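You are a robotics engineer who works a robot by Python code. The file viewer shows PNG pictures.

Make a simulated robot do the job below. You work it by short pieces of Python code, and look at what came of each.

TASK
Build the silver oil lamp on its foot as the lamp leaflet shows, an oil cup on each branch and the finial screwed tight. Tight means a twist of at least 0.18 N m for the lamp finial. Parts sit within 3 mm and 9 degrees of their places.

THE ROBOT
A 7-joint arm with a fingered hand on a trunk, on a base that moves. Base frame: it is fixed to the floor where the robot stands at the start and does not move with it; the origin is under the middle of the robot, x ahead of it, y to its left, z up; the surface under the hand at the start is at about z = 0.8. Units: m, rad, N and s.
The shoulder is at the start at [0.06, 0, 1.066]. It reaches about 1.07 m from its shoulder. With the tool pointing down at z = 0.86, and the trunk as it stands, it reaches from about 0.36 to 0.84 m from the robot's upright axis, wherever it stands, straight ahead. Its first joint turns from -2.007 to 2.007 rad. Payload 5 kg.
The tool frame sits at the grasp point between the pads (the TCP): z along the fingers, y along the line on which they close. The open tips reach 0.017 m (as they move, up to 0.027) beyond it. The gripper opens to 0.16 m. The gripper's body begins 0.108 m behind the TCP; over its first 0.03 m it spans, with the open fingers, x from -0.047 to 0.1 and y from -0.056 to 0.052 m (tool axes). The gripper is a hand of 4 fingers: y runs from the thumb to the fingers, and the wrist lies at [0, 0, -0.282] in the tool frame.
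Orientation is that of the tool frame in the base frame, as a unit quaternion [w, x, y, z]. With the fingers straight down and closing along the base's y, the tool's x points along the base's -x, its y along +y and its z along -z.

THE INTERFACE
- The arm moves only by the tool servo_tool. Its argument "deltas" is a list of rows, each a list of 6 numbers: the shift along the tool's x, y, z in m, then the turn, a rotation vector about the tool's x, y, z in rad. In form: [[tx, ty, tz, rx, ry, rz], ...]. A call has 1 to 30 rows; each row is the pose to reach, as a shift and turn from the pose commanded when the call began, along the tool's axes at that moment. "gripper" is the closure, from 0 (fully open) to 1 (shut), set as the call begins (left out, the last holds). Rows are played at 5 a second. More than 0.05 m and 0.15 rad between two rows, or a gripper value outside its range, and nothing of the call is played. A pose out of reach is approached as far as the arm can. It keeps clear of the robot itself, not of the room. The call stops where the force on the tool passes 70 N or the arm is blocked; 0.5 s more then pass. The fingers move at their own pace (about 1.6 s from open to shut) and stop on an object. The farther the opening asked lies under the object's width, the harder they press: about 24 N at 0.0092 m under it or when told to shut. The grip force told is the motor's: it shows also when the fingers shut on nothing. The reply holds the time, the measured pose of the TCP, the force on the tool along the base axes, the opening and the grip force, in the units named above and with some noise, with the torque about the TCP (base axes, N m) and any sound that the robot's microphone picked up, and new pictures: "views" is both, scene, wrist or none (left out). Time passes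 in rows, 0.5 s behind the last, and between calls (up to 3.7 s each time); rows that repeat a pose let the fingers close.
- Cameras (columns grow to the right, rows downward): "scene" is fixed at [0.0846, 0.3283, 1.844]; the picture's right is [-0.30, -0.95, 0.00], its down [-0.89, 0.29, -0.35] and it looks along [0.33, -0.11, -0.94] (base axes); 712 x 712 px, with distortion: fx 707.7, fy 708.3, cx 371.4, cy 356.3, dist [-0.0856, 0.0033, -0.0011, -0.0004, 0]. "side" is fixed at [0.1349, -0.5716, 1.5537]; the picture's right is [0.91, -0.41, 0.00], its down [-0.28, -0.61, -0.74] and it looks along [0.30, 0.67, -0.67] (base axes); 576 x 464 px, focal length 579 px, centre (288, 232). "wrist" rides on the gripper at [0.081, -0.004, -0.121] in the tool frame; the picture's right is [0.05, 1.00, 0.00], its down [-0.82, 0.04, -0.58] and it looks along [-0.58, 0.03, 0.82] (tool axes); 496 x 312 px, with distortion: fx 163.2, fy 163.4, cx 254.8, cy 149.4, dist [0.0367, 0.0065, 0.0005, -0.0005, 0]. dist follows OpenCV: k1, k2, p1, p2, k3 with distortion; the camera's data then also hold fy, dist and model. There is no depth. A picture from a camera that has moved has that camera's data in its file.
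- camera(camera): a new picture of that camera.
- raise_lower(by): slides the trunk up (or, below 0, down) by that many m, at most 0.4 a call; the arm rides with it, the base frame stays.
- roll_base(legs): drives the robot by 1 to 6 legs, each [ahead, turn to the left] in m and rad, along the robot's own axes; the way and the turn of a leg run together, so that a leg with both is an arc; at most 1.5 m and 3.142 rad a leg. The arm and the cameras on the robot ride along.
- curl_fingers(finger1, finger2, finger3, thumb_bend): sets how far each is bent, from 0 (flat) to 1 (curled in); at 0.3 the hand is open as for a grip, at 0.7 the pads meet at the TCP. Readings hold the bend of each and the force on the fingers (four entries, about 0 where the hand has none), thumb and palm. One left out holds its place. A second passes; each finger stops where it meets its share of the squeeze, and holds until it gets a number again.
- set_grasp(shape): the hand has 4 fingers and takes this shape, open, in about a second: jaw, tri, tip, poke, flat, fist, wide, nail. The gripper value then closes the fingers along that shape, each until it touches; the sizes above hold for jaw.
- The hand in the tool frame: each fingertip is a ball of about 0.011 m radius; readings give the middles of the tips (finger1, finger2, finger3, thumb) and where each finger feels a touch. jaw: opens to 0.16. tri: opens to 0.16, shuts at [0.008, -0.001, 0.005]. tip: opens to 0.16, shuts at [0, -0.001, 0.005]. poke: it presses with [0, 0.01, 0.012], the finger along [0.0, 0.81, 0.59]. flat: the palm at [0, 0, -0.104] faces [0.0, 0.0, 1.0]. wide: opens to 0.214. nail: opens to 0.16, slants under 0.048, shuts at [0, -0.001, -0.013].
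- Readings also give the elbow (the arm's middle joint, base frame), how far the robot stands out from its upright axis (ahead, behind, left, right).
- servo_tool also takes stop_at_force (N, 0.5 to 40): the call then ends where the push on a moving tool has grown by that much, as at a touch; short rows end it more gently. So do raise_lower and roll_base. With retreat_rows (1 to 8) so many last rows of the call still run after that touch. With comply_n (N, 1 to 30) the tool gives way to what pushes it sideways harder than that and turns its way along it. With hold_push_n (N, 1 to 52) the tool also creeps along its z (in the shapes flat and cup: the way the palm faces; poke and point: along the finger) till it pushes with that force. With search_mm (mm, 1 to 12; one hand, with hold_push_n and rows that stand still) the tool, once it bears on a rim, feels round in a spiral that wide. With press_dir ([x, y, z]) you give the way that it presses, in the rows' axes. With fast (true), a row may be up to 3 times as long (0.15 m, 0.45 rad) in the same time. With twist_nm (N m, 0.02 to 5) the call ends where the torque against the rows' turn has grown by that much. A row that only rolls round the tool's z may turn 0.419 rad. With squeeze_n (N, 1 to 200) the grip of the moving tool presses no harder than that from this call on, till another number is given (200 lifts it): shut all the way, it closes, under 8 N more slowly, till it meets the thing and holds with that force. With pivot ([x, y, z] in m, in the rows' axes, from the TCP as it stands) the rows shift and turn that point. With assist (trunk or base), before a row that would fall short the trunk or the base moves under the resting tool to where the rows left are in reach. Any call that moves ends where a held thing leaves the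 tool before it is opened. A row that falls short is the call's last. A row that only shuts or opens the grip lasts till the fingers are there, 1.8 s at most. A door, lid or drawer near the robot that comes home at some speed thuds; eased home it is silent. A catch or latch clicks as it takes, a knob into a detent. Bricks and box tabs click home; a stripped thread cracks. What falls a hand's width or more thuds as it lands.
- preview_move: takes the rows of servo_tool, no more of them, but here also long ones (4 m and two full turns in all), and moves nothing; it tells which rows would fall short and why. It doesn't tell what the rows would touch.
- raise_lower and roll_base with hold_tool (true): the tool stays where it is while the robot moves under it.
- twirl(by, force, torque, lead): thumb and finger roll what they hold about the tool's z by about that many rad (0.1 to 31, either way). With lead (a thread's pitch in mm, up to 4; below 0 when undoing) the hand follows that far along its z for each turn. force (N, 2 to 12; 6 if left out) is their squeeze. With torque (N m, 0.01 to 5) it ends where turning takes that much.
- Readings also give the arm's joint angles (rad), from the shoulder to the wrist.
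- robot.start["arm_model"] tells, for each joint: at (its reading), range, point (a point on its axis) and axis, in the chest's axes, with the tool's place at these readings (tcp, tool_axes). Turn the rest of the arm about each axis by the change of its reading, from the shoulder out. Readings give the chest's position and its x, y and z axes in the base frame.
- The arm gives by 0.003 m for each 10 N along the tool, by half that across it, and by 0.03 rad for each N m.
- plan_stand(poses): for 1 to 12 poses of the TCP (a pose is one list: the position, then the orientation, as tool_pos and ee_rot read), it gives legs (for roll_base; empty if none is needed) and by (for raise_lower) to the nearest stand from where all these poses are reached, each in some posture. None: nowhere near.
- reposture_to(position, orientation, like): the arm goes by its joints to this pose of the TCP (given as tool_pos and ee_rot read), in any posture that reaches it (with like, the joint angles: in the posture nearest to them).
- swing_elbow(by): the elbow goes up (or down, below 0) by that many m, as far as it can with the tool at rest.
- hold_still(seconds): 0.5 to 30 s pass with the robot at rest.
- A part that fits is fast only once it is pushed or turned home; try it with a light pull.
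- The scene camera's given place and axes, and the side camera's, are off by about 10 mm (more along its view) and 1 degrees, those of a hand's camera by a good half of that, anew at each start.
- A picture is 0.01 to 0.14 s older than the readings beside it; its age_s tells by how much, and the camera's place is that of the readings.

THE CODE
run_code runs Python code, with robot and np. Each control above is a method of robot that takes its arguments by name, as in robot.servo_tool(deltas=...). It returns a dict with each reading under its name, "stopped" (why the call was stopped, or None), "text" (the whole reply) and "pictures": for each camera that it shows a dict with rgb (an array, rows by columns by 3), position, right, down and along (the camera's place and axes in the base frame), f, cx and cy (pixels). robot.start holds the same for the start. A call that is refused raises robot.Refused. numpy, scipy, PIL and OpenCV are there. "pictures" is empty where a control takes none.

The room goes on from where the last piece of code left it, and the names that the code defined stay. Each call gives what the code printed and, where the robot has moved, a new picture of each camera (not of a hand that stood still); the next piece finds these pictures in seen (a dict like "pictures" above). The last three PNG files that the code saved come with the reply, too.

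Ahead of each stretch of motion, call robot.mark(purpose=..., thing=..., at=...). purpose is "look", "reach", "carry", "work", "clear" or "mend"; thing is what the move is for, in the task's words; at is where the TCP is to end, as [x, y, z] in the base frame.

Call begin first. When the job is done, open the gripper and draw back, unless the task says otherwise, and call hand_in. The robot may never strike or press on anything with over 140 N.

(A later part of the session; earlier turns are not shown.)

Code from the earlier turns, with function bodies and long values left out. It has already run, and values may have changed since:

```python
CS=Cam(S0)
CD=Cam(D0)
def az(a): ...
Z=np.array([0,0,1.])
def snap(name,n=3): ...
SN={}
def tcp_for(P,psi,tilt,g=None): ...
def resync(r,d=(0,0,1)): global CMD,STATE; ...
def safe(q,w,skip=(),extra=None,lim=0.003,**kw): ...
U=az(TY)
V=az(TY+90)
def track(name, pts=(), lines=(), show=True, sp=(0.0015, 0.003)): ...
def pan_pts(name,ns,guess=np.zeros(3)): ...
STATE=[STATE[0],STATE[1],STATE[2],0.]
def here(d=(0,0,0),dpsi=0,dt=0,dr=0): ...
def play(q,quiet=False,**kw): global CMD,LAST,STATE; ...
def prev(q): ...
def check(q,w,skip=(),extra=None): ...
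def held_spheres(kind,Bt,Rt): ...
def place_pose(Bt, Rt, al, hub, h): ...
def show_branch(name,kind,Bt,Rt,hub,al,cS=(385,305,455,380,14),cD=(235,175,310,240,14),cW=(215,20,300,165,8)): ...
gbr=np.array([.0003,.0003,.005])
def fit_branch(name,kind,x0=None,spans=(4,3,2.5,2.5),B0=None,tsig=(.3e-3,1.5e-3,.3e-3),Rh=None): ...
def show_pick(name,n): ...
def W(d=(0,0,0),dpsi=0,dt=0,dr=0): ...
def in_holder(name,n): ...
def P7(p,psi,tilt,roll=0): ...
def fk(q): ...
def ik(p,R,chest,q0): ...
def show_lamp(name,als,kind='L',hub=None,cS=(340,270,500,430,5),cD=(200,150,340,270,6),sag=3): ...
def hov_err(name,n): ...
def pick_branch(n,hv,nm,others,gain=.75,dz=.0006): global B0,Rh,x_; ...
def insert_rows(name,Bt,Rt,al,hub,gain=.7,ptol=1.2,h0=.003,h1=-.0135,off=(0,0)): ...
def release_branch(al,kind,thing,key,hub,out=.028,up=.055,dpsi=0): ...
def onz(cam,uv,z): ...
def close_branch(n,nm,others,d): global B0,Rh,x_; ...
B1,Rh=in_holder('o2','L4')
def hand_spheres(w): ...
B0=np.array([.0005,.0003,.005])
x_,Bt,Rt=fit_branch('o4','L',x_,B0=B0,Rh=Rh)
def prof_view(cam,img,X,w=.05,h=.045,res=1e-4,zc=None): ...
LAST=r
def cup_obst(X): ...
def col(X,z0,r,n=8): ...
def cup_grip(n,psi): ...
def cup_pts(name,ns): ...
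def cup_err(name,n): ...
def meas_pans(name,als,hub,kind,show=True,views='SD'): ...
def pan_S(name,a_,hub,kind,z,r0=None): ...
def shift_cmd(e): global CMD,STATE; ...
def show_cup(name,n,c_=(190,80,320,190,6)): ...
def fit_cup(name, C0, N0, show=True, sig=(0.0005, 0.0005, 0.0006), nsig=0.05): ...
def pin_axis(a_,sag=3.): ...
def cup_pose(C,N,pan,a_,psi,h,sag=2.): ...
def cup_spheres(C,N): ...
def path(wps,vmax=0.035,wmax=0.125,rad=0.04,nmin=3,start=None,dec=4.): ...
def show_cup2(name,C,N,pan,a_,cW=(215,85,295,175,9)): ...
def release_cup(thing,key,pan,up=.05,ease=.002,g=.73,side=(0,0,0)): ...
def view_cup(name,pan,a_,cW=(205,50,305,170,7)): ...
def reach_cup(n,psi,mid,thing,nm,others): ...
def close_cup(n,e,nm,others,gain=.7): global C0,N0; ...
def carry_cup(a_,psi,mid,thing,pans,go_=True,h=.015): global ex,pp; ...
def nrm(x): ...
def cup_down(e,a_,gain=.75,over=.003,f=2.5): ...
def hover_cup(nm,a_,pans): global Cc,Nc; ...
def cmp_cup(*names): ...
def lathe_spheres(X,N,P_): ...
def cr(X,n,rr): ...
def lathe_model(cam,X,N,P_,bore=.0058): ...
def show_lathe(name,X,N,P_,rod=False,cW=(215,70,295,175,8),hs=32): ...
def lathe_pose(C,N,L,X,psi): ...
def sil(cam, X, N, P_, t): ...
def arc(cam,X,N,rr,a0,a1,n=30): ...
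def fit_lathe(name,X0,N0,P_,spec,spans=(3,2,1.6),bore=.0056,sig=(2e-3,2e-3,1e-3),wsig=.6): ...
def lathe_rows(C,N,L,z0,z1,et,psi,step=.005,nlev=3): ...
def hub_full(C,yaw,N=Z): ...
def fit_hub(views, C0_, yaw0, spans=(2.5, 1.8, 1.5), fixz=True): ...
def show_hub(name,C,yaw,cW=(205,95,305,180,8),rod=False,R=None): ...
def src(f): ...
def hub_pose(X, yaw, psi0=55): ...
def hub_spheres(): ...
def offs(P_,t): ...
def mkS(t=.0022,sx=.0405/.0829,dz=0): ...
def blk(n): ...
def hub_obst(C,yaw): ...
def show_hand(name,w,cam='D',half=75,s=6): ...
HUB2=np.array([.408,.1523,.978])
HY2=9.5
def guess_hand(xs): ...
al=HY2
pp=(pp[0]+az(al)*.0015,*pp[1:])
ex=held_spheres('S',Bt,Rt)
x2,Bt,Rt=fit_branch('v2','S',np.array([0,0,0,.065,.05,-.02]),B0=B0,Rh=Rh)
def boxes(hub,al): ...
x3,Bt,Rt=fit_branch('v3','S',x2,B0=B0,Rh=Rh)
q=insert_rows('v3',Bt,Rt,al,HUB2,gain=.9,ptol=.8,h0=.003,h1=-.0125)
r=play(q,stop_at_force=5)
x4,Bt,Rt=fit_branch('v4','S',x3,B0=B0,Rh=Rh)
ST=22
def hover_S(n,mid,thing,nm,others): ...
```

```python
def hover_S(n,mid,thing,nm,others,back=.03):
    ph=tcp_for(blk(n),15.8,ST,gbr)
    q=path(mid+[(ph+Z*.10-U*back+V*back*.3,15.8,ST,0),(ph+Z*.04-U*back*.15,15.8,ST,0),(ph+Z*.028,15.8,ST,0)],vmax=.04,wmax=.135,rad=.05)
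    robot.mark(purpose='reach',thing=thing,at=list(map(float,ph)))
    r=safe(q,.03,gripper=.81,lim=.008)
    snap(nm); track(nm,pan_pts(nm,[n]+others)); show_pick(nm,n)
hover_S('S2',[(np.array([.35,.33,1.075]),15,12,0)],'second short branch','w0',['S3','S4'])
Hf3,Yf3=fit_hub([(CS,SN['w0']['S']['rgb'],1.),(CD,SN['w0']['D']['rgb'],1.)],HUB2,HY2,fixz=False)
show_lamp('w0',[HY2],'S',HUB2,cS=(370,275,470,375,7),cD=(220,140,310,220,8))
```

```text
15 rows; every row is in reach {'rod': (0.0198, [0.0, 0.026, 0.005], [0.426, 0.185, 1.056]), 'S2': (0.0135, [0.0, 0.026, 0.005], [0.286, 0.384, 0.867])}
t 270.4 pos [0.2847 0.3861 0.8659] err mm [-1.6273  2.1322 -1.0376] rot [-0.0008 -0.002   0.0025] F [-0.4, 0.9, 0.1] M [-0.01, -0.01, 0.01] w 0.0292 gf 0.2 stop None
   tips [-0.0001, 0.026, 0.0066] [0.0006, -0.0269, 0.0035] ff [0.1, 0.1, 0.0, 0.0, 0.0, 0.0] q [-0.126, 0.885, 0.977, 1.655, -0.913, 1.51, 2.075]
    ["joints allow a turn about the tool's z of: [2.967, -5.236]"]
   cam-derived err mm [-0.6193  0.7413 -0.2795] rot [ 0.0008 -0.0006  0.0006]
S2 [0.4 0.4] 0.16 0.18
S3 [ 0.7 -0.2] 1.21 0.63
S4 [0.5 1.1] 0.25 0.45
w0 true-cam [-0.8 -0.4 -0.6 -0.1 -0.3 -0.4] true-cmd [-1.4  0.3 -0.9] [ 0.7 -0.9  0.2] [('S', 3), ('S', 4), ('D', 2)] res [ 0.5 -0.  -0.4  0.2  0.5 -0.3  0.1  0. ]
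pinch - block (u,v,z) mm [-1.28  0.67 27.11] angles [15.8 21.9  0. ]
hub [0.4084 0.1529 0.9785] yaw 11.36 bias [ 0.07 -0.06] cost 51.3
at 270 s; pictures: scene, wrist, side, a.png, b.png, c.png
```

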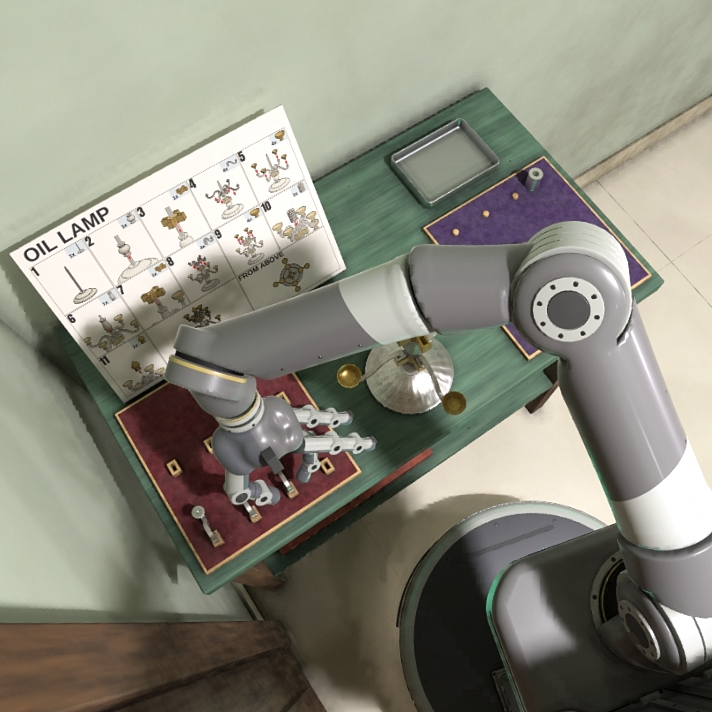

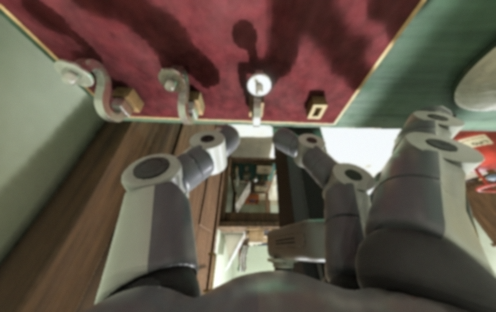

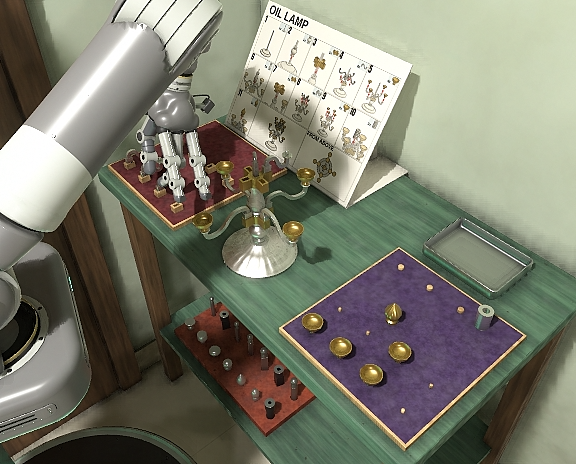

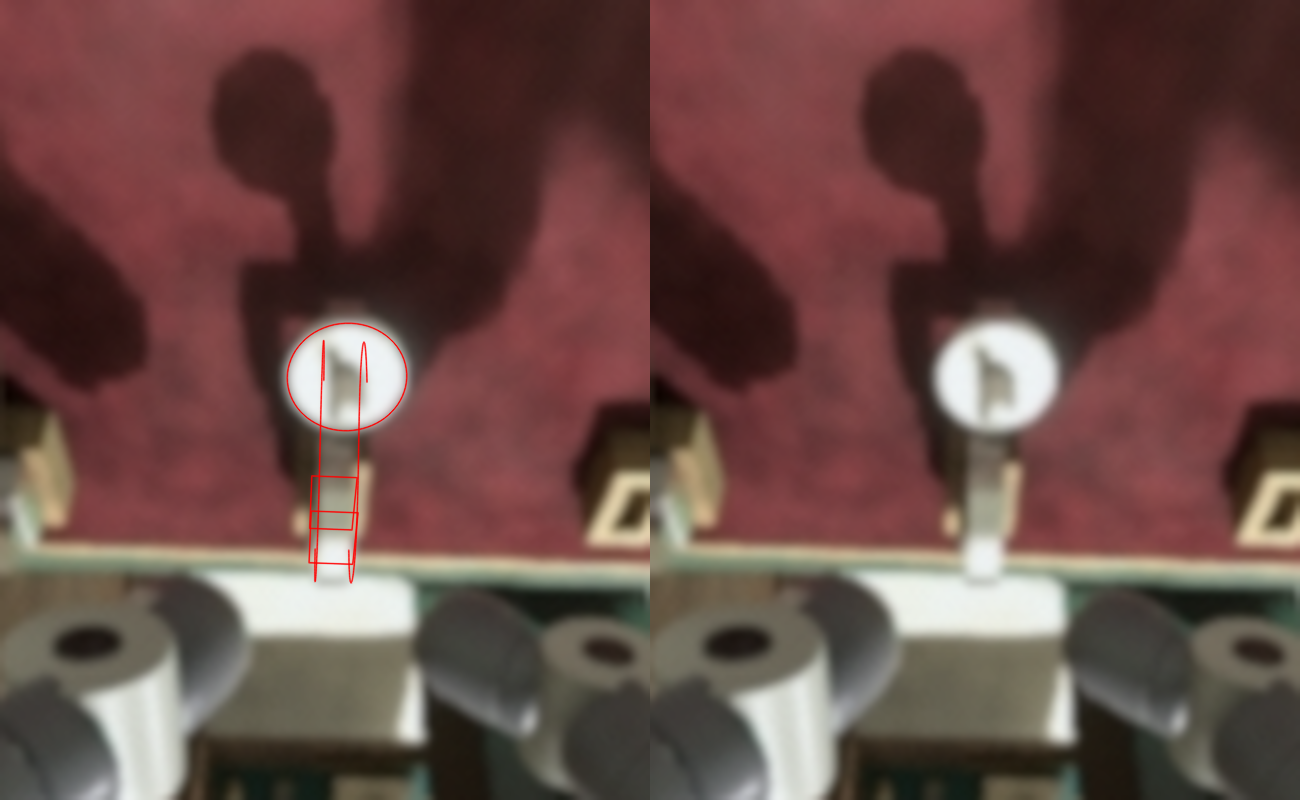

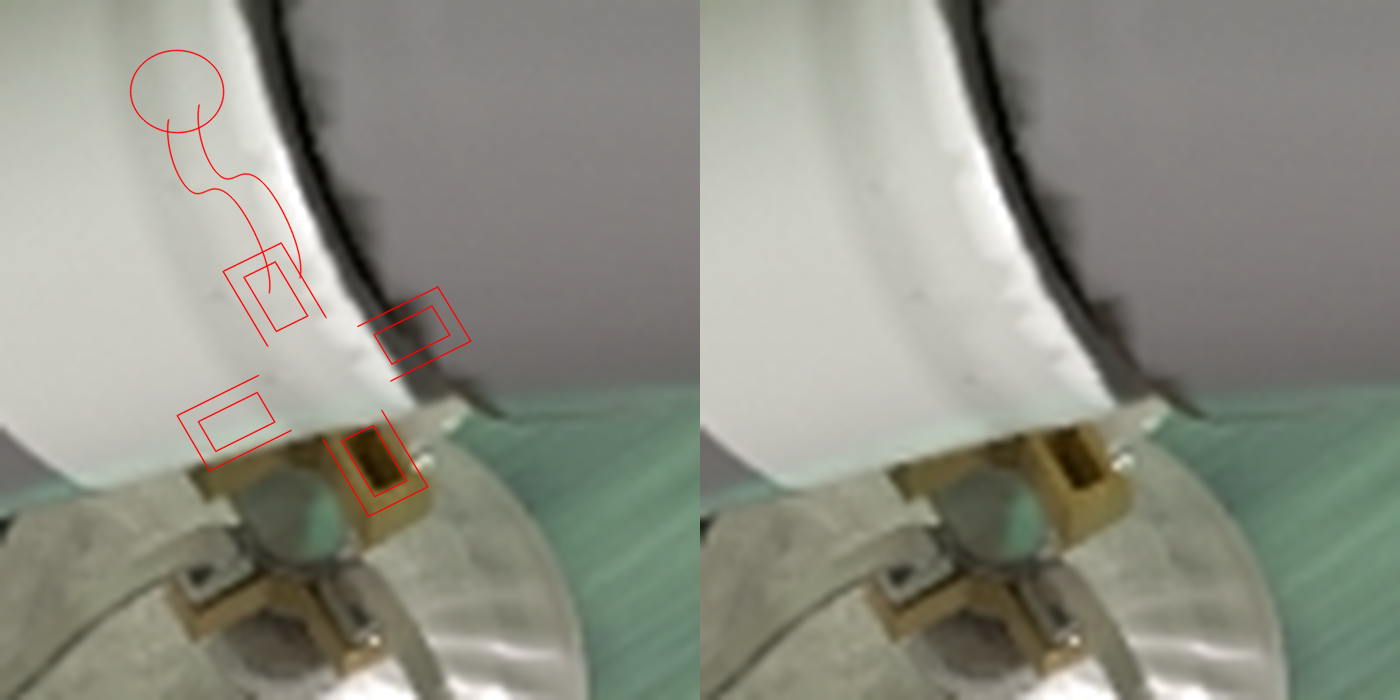

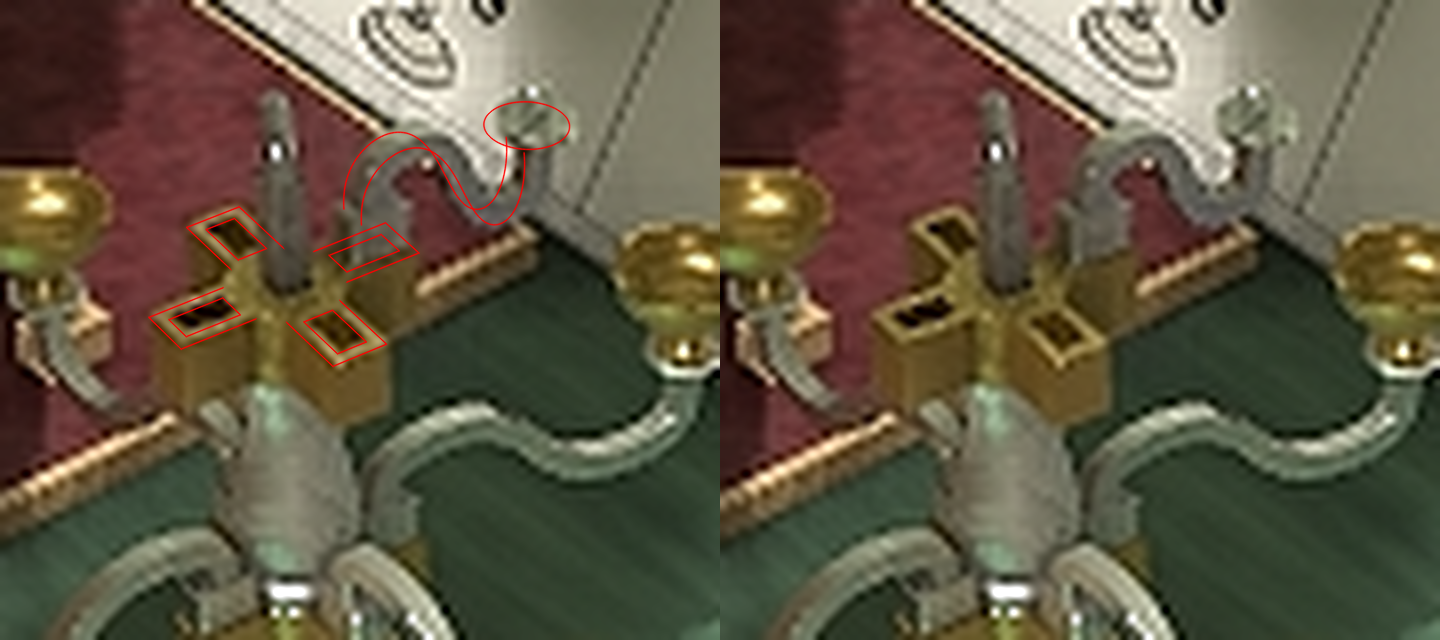

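```python
print(LAST['elbow'])
def pick_S(n,hv,nm,others,gain=.6,dz=.0006):
    e=hov_err(hv,n); d=-U*e[0]*gain-V*e[1]*gain-Z*(e[2]-dz)
    r=safe(path([W(d)],vmax=.014),.03,lim=.001,skip=(n,))
    snap(nm+'a'); track(nm+'a',pan_pts(nm+'a',[n]+others)); e=hov_err(nm+'a',n); print('at block',np.round(e*1e3,2))
    assert np.abs(e).max()<.002
    close_branch(n,nm,others,-(U*e[0]+V*e[1])*.4); show_pick(nm+'b',n)
pick_S('S2','w0','w1',['S3','S4']); print(B0,x_)
```

```text
[0.2809, 0.069, 1.2978]
6 rows; every row is in reach {'S3': (0.0041, [0.0, -0.042, -0.017], [0.287, 0.384, 0.84])}
t 272.0 pos [0.2877 0.3831 0.84  ] err mm [ 0.5231 -0.6895 -0.4285] rot [-0.0008 -0.002   0.0025] F [0.1, 0.1, 0.4] M [0.01, -0.01, 0.02] w 0.0292 gf 0.1 stop None
   tips [-0.0001, 0.026, 0.0066] [0.0006, -0.0269, 0.0035] ff [0.0, 0.0, 0.1, 0.0, 0.0, 0.0] q [-0.129, 0.93, 0.965, 1.663, -0.935, 1.464, 2.103]
    ["joints allow a turn about the tool's z of: [2.967, -5.236]"]
   cam-derived err mm [-0.6163 -0.6286 -1.3463] rot [ 0.0014 -0.0028 -0.0029]
S2 [0.4 0.2] 0.13 0.29
S3 [ 1.  -0.9] 1.22 0.37
S4 [ 1.5 -0.5] -0.31 0.55
w1a true-cam [ 0.1  0.   0.6 -0.9 -0.6  0.3] true-cmd [-0.5 -0.6 -0.7] [ 0.5 -3.4 -2.6] [('S', 3), ('S', 4), ('D', 2)] res [ 0.6  0.4 -0.5 -0.5  0.2  0.1  0.2 -0. ]
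at block [ 0.14 -0.85  0.74]
t 274.8 pos [0.2867 0.3828 0.8384] err mm [-0.3304 -1.3007 -2.0285] rot [-0.0025 -0.0042  0.003 ] F [-0.4, -0.8, 0.1] M [-0.01, 0.0, -0.01] w 0.0042 gf 24.0 stop None
   tips [-0.0002, 0.0106, 0.0058] [-0.0001, -0.0151, 0.0044] ff [0.0, 22.1, 0.0, 0.0, 21.4, 0.0] q [-0.131, 0.93, 0.963, 1.663, -0.935, 1.464, 2.105]
    ['mean force: [-0.82, -1.21, -0.05]', 'touch: [-, [-0.0002, 0.004, 0.0067], -, [0.0006, -0.005, 0.004]]', "joints allow a turn about the tool's z of: [2.967, -5.236]"]
   cam-derived err mm [-1.6653 -0.4382 -0.6747] rot [-0.0016 -0.0022 -0.0016]
S3 [-1.6 -0.3] 1.27 0.48
S4 [-1.1  1.3] -0.1 0.51
w1b true-cam [ 0.8 -0.5 -0.2  0.2  0.1 -0.3] true-cmd [-0.9 -1.  -0.9] [-1.4 -2.1 -1.9] [('S', 3), ('S', 4), ('D', 2)] res [ 0.2  0.  -0.2  0.3  0.4 -0.1]
B1 [ 0.0009 -0.0005  0.0054] [ 0.0004 -0.0005  0.0057]
w1b shift mm [ 0.02 -0.33 -0.01] roll,pitch,yaw deg [ 2.18 -0.86 -0.57] bias [-0.05  0.43] cost 7.4
pinch - block (u,v,z) mm [-0.41 -0.78  0.59] angles [15.7 21.9 -0.1]
[0.0007 0.0003 0.0056] [ 0.     -0.0003 -0.      0.0381 -0.0151 -0.0099]
at 275 s; pictures: scene, wrist, side, a.png
```

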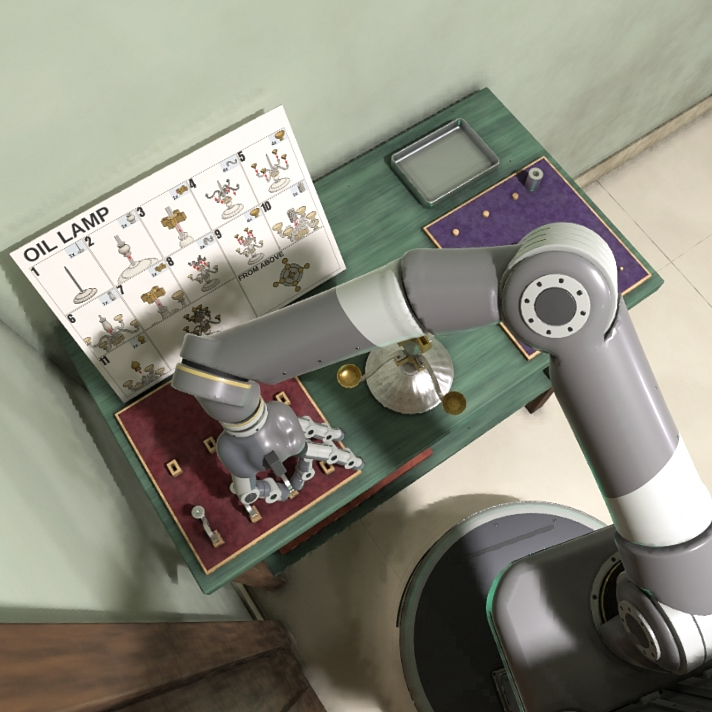

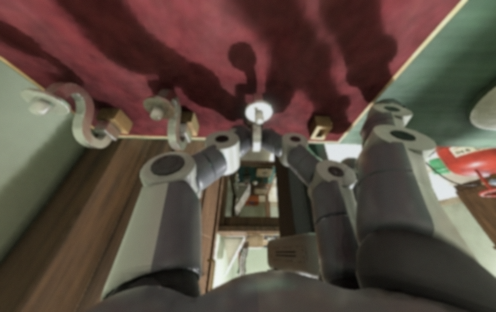

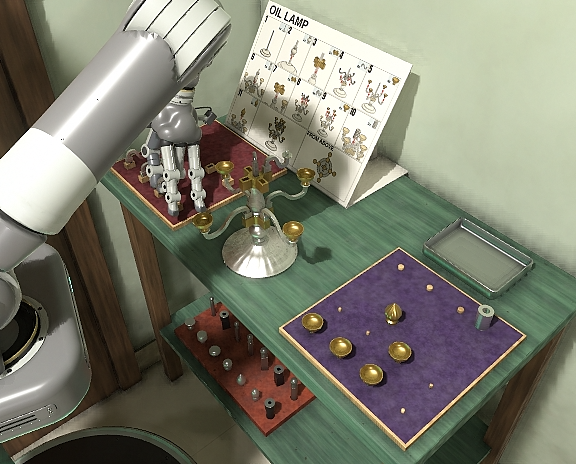

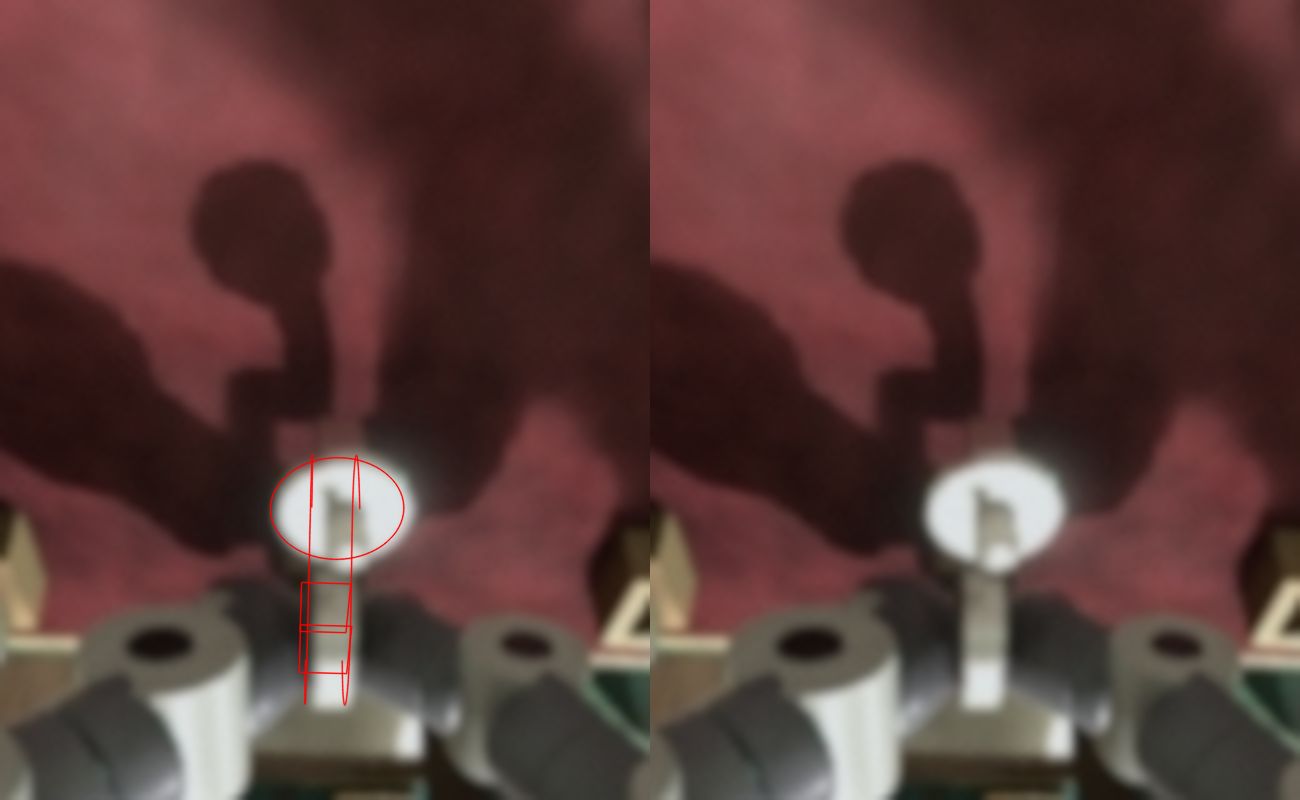

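```python
XS=np.array([0,0,0,.07,.055,0.])
def carry_S(al_,mid,thing,go_=True,back=.03,h=.008):
    global Bt,Rt,al,pp,ex
    al=al_; Bt,Rt=guess_hand(XS); pp=place_pose(Bt,Rt,al,HUB2,h); pp=(pp[0]+az(al)*.0005,*pp[1:])
    ex=held_spheres('S',Bt,Rt); p0=STATE[0].copy(); st=(p0+Z*.017,*STATE[1:])
    q=np.vstack([[here(Z*.006),here(Z*.017)],path([(p0+Z*.10-U*back+V*back*.3,*STATE[1:])]+mid+[(pp[0]+az(al)*.02+Z*.055,*pp[1:]),(pp[0]+Z*.015+az(al)*.003,*pp[1:]),pp],vmax=.04,wmax=.135,rad=.05,start=st)])
    if not go_: print(pp,len(q),prev(q),check(q,.009,extra=ex)); return
    robot.mark(purpose='carry',thing=thing,at=list(map(float,pp[0]-Z*.02)))
    return safe(q,.009,extra=ex)
def look_S(nm,x0):
    global Bt,Rt
    snap(nm); track(nm); x,Bt,Rt=fit_branch(nm,'S',x0,B0=B0,Rh=Rh); show_branch(nm,'S',Bt,Rt,HUB2,al,**boxes(HUB2,al)); return x
mid=[(np.array([.28,.33,1.06]),-5,20,0),(np.array([.35,.17,1.085]),-55,18,-2)]
carry_S(HY2-90,mid,'',go_=False)
```

```text
(array([0.4122, 0.1315, 1.011 ]), np.float64(-80.91905397776924), np.float64(16.03520529761343), np.float64(-4.09996940298894)) 22 every row is in reach {'S3': (0.0148, [0.0, -0.037, -0.025], [0.287, 0.384, 0.846]), 'rod': (0.0074, [-0.0, 0.0, 0.01], [0.412, 0.132, 1.011]), 'hub2': (0.0068, [0.006, -0.001, 0.021], [0.412, 0.132, 1.011]), 'T0': (0.0055, [0.0, -0.018, 0.005], [0.412, 0.132, 1.011])}
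at 275 s; pictures: scene, wrist, side
```

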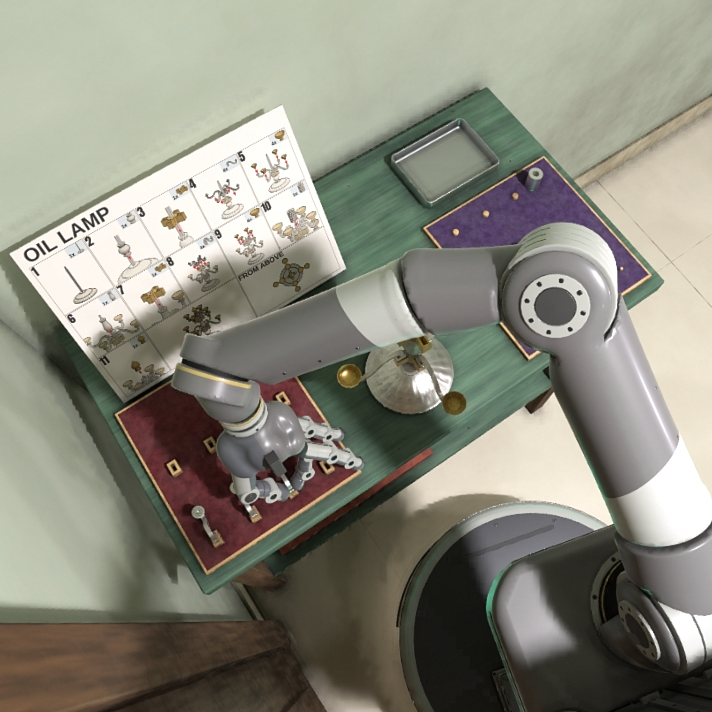

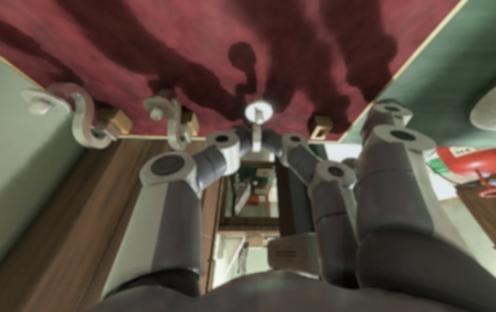

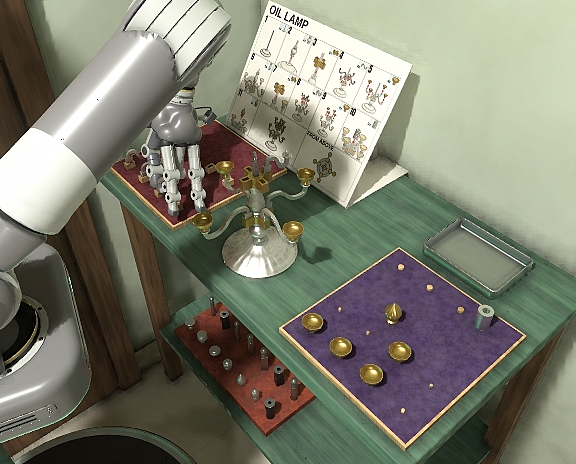

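```python
r=carry_S(HY2-90,mid,'second short branch')
print(r['elbow'])
x2=look_S('w2',XS)
Hf3,Yf3=fit_hub([(CS,SN['w2']['S']['rgb'],1.),(CD,SN['w2']['D']['rgb'],1.)],HUB2,HY2,fixz=False)
```

```text
22 rows; every row is in reach {'S3': (0.0148, [0.0, -0.037, -0.025], [0.287, 0.384, 0.846]), 'rod': (0.0074, [-0.0, 0.0, 0.01], [0.412, 0.132, 1.011]), 'hub2': (0.0068, [0.006, -0.001, 0.021], [0.412, 0.132, 1.011]), 'T0': (0.0055, [0.0, -0.018, 0.005], [0.412, 0.132, 1.011])}
t 279.6 pos [0.4136 0.1305 1.0093] err mm [ 1.4225 -1.0077 -1.7001] rot [-0.0005 -0.0027  0.0028] F [-0.4, -1.0, -1.0] M [0.01, 0.01, 0.03] w 0.004 gf 23.9 stop None
   tips [-0.0002, 0.0106, 0.0058] [0.0004, -0.0145, 0.003] ff [0.0, 22.5, 0.0, 0.0, 22.5, 0.0] q [0.696, 0.293, 0.949, 1.902, -0.316, 1.312, 2.836]
    ['touch: [-, [0.0005, 0.0036, 0.0048], -, [0.0, -0.0058, 0.0038]]', "joints allow a turn about the tool's z of: [0.175, -6.283]"]
   cam-derived err mm [ 2.3611 -2.1813 -2.7019] rot [ 0.0003 -0.0045  0.0003]
[0.1002, -0.0619, 1.4305]
w2 true-cam [-0.8  1.5  1.4 -0.9  0.3 -0.3] true-cmd [ 1.5 -0.7 -1.3] [-0.6 -4.2  0. ] [('S', 2), ('S', 3), ('D', 0), ('D', 1)] res [ 0.3  0.9 -0.2 -0.6  0.5 -1.   0.   1.1]
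w2 shift mm [-0.01  0.15  0.01] roll,pitch,yaw deg [ 3.19  2.61 -1.42] bias [-0.03  0.34] cost 15.3
tenon - socket (out,left,up) mm [1.65 1.41 6.69] rot deg [-0.5 -0.7 -1.5]
hub [0.4077 0.1513 0.9793] yaw 9.14 bias [ 0.19 -0.16] cost 77.5
at 280 s; pictures: scene, wrist, side, a.png, b.png, c.png
```

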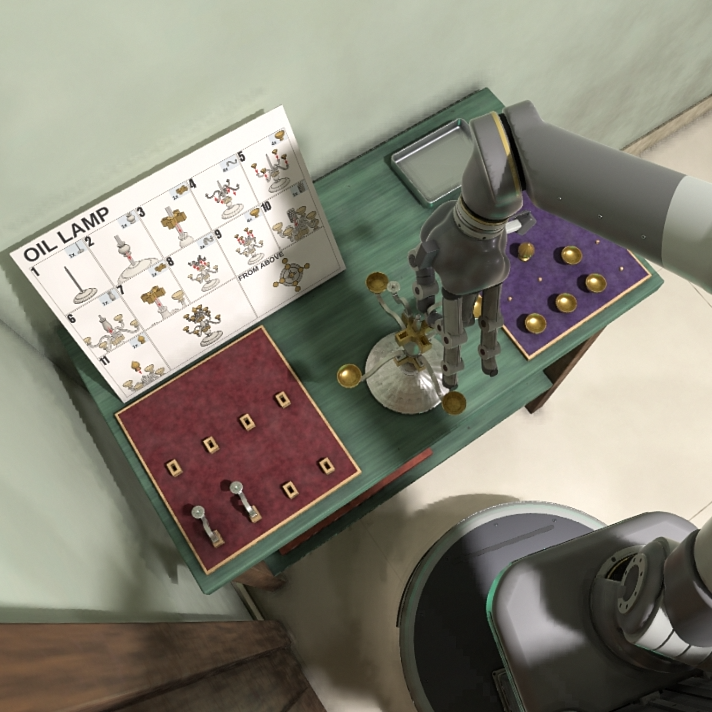

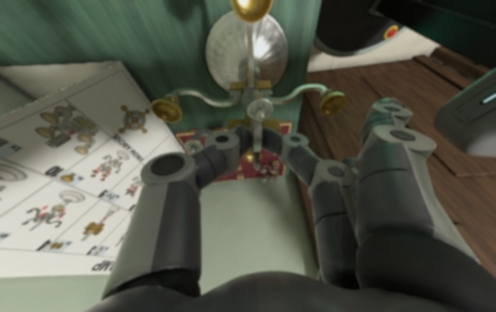

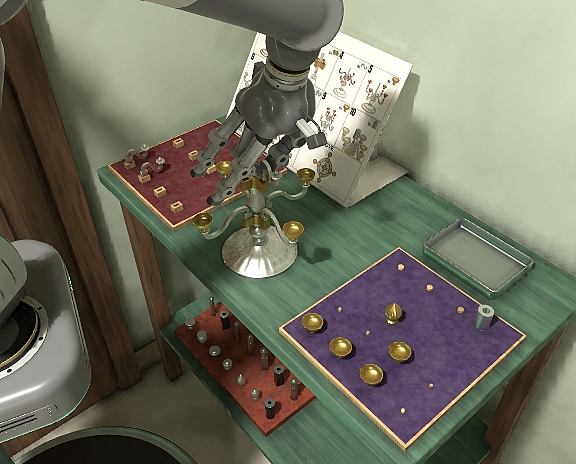

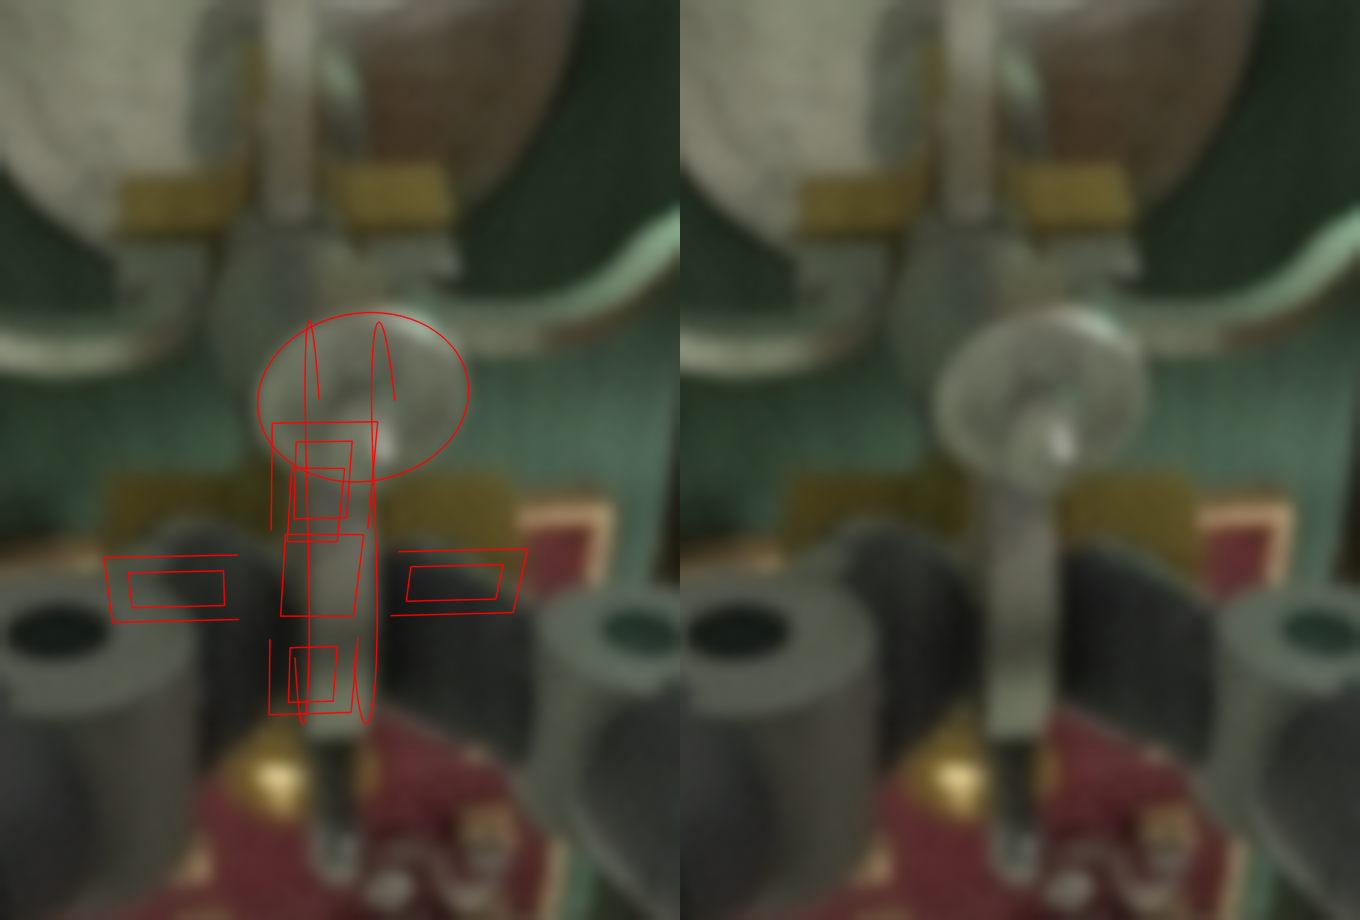

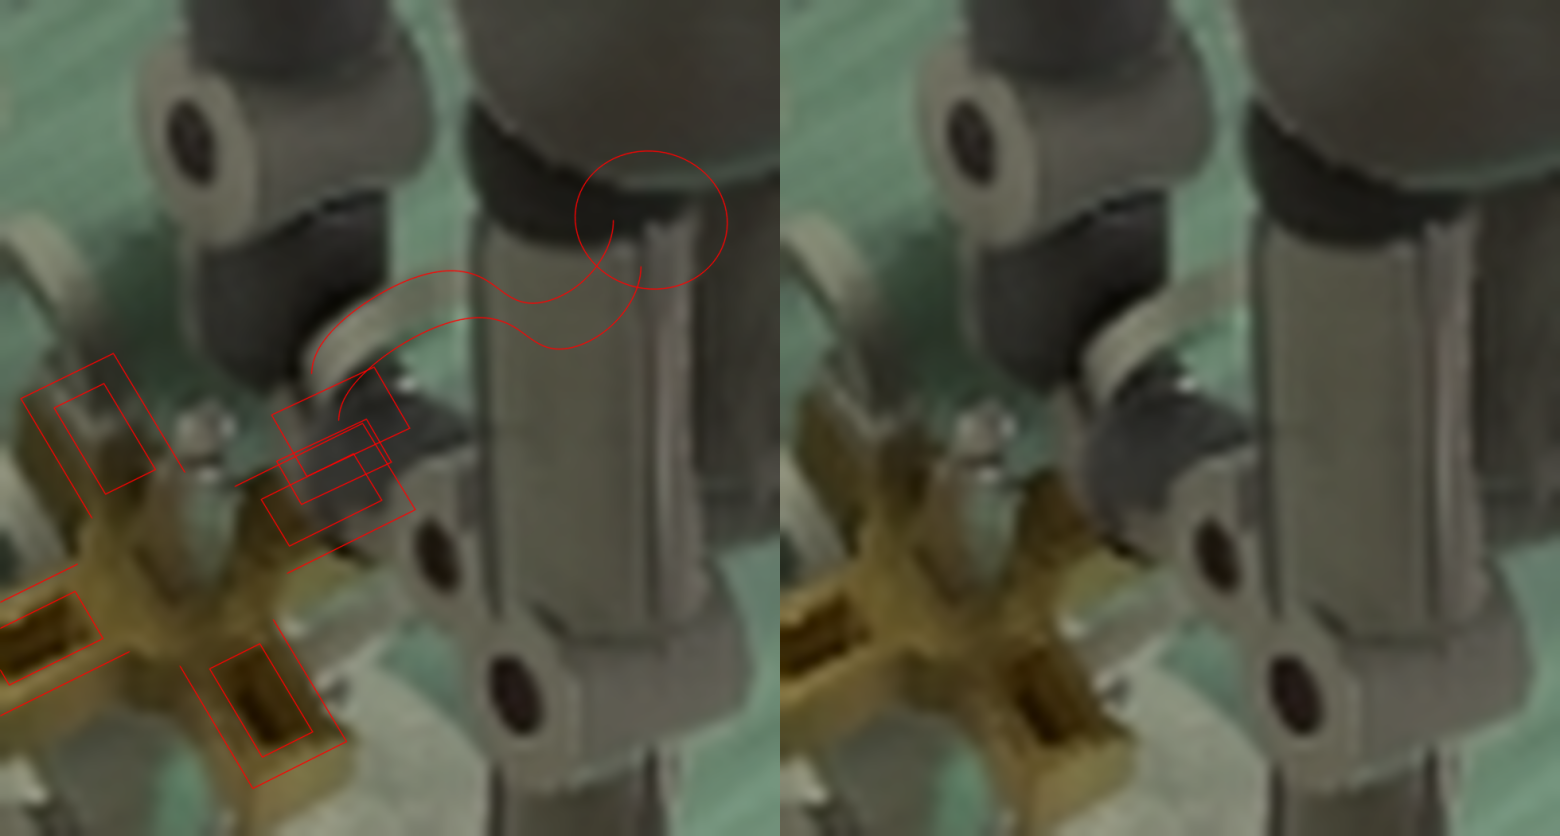

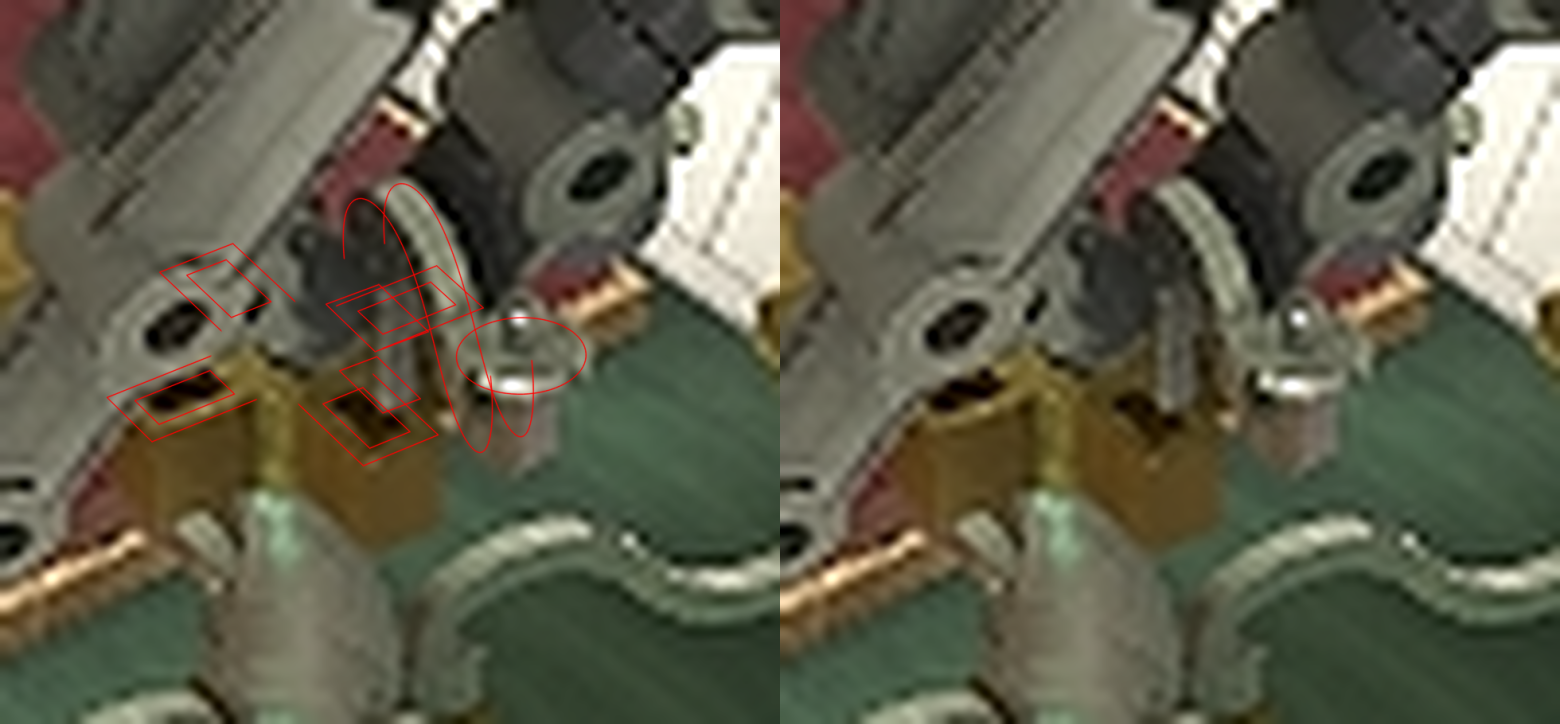

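```python
q=insert_rows('w2',Bt,Rt,al,HUB2,gain=.55,ptol=.8,h0=.0032)[:2]
print(np.round((q[:,:3]-STATE[0])*1e3,1),q[-1,3:])
r=play(q)
x3=look_S('w3',x2)
```

```text
[[-0.6  0.2 -2.3]
 [-1.1  0.4 -4.1]] [-79.3787  17.4213  -3.3693]
t 280.5 pos [0.4099 0.1317 1.0055] err mm [-1.2205 -0.2485 -1.4014] rot [-0.0016 -0.0018  0.004 ] F [0.7, -0.2, -1.1] M [-0.03, -0.02, -0.01] w 0.004 gf 24.4 stop None
   tips [-0.0002, 0.0106, 0.0058] [0.0004, -0.0145, 0.003] ff [0.1, 22.5, 0.1, 0.0, 22.5, 0.0] q [0.719, 0.293, 0.96, 1.92, -0.286, 1.292, 2.789]
    ['touch: [-, [0.0007, 0.0051, 0.0051], -, [0.0008, -0.0056, 0.0035]]', "joints allow a turn about the tool's z of: [0.349, -6.283]"]
   cam-derived err mm [-0.4703 -0.7502 -1.8917] rot [ 0.0015 -0.0046  0.003 ]
w3 true-cam [ 0.5  0.2  0.6  0.2  1.3 -0.5] true-cmd [ 0.  -0.5 -1.3] [ 1.8 -3.3  2.5] [('S', 2), ('S', 3), ('D', 0), ('D', 1)] res [-0.1  0.5  0.2  0.3  0.3 -1.4  0.4  0.6]
w3 shift mm [-0.02  0.29  0.01] roll,pitch,yaw deg [ 3.6   2.5  -1.42] bias [0.02 0.21] cost 20.5
tenon - socket (out,left,up) mm [ 0.01 -0.46  2.62] rot deg [0.6 0.8 0.2]
at 280 s; pictures: scene, wrist, side, a.png, b.png, c.png
```

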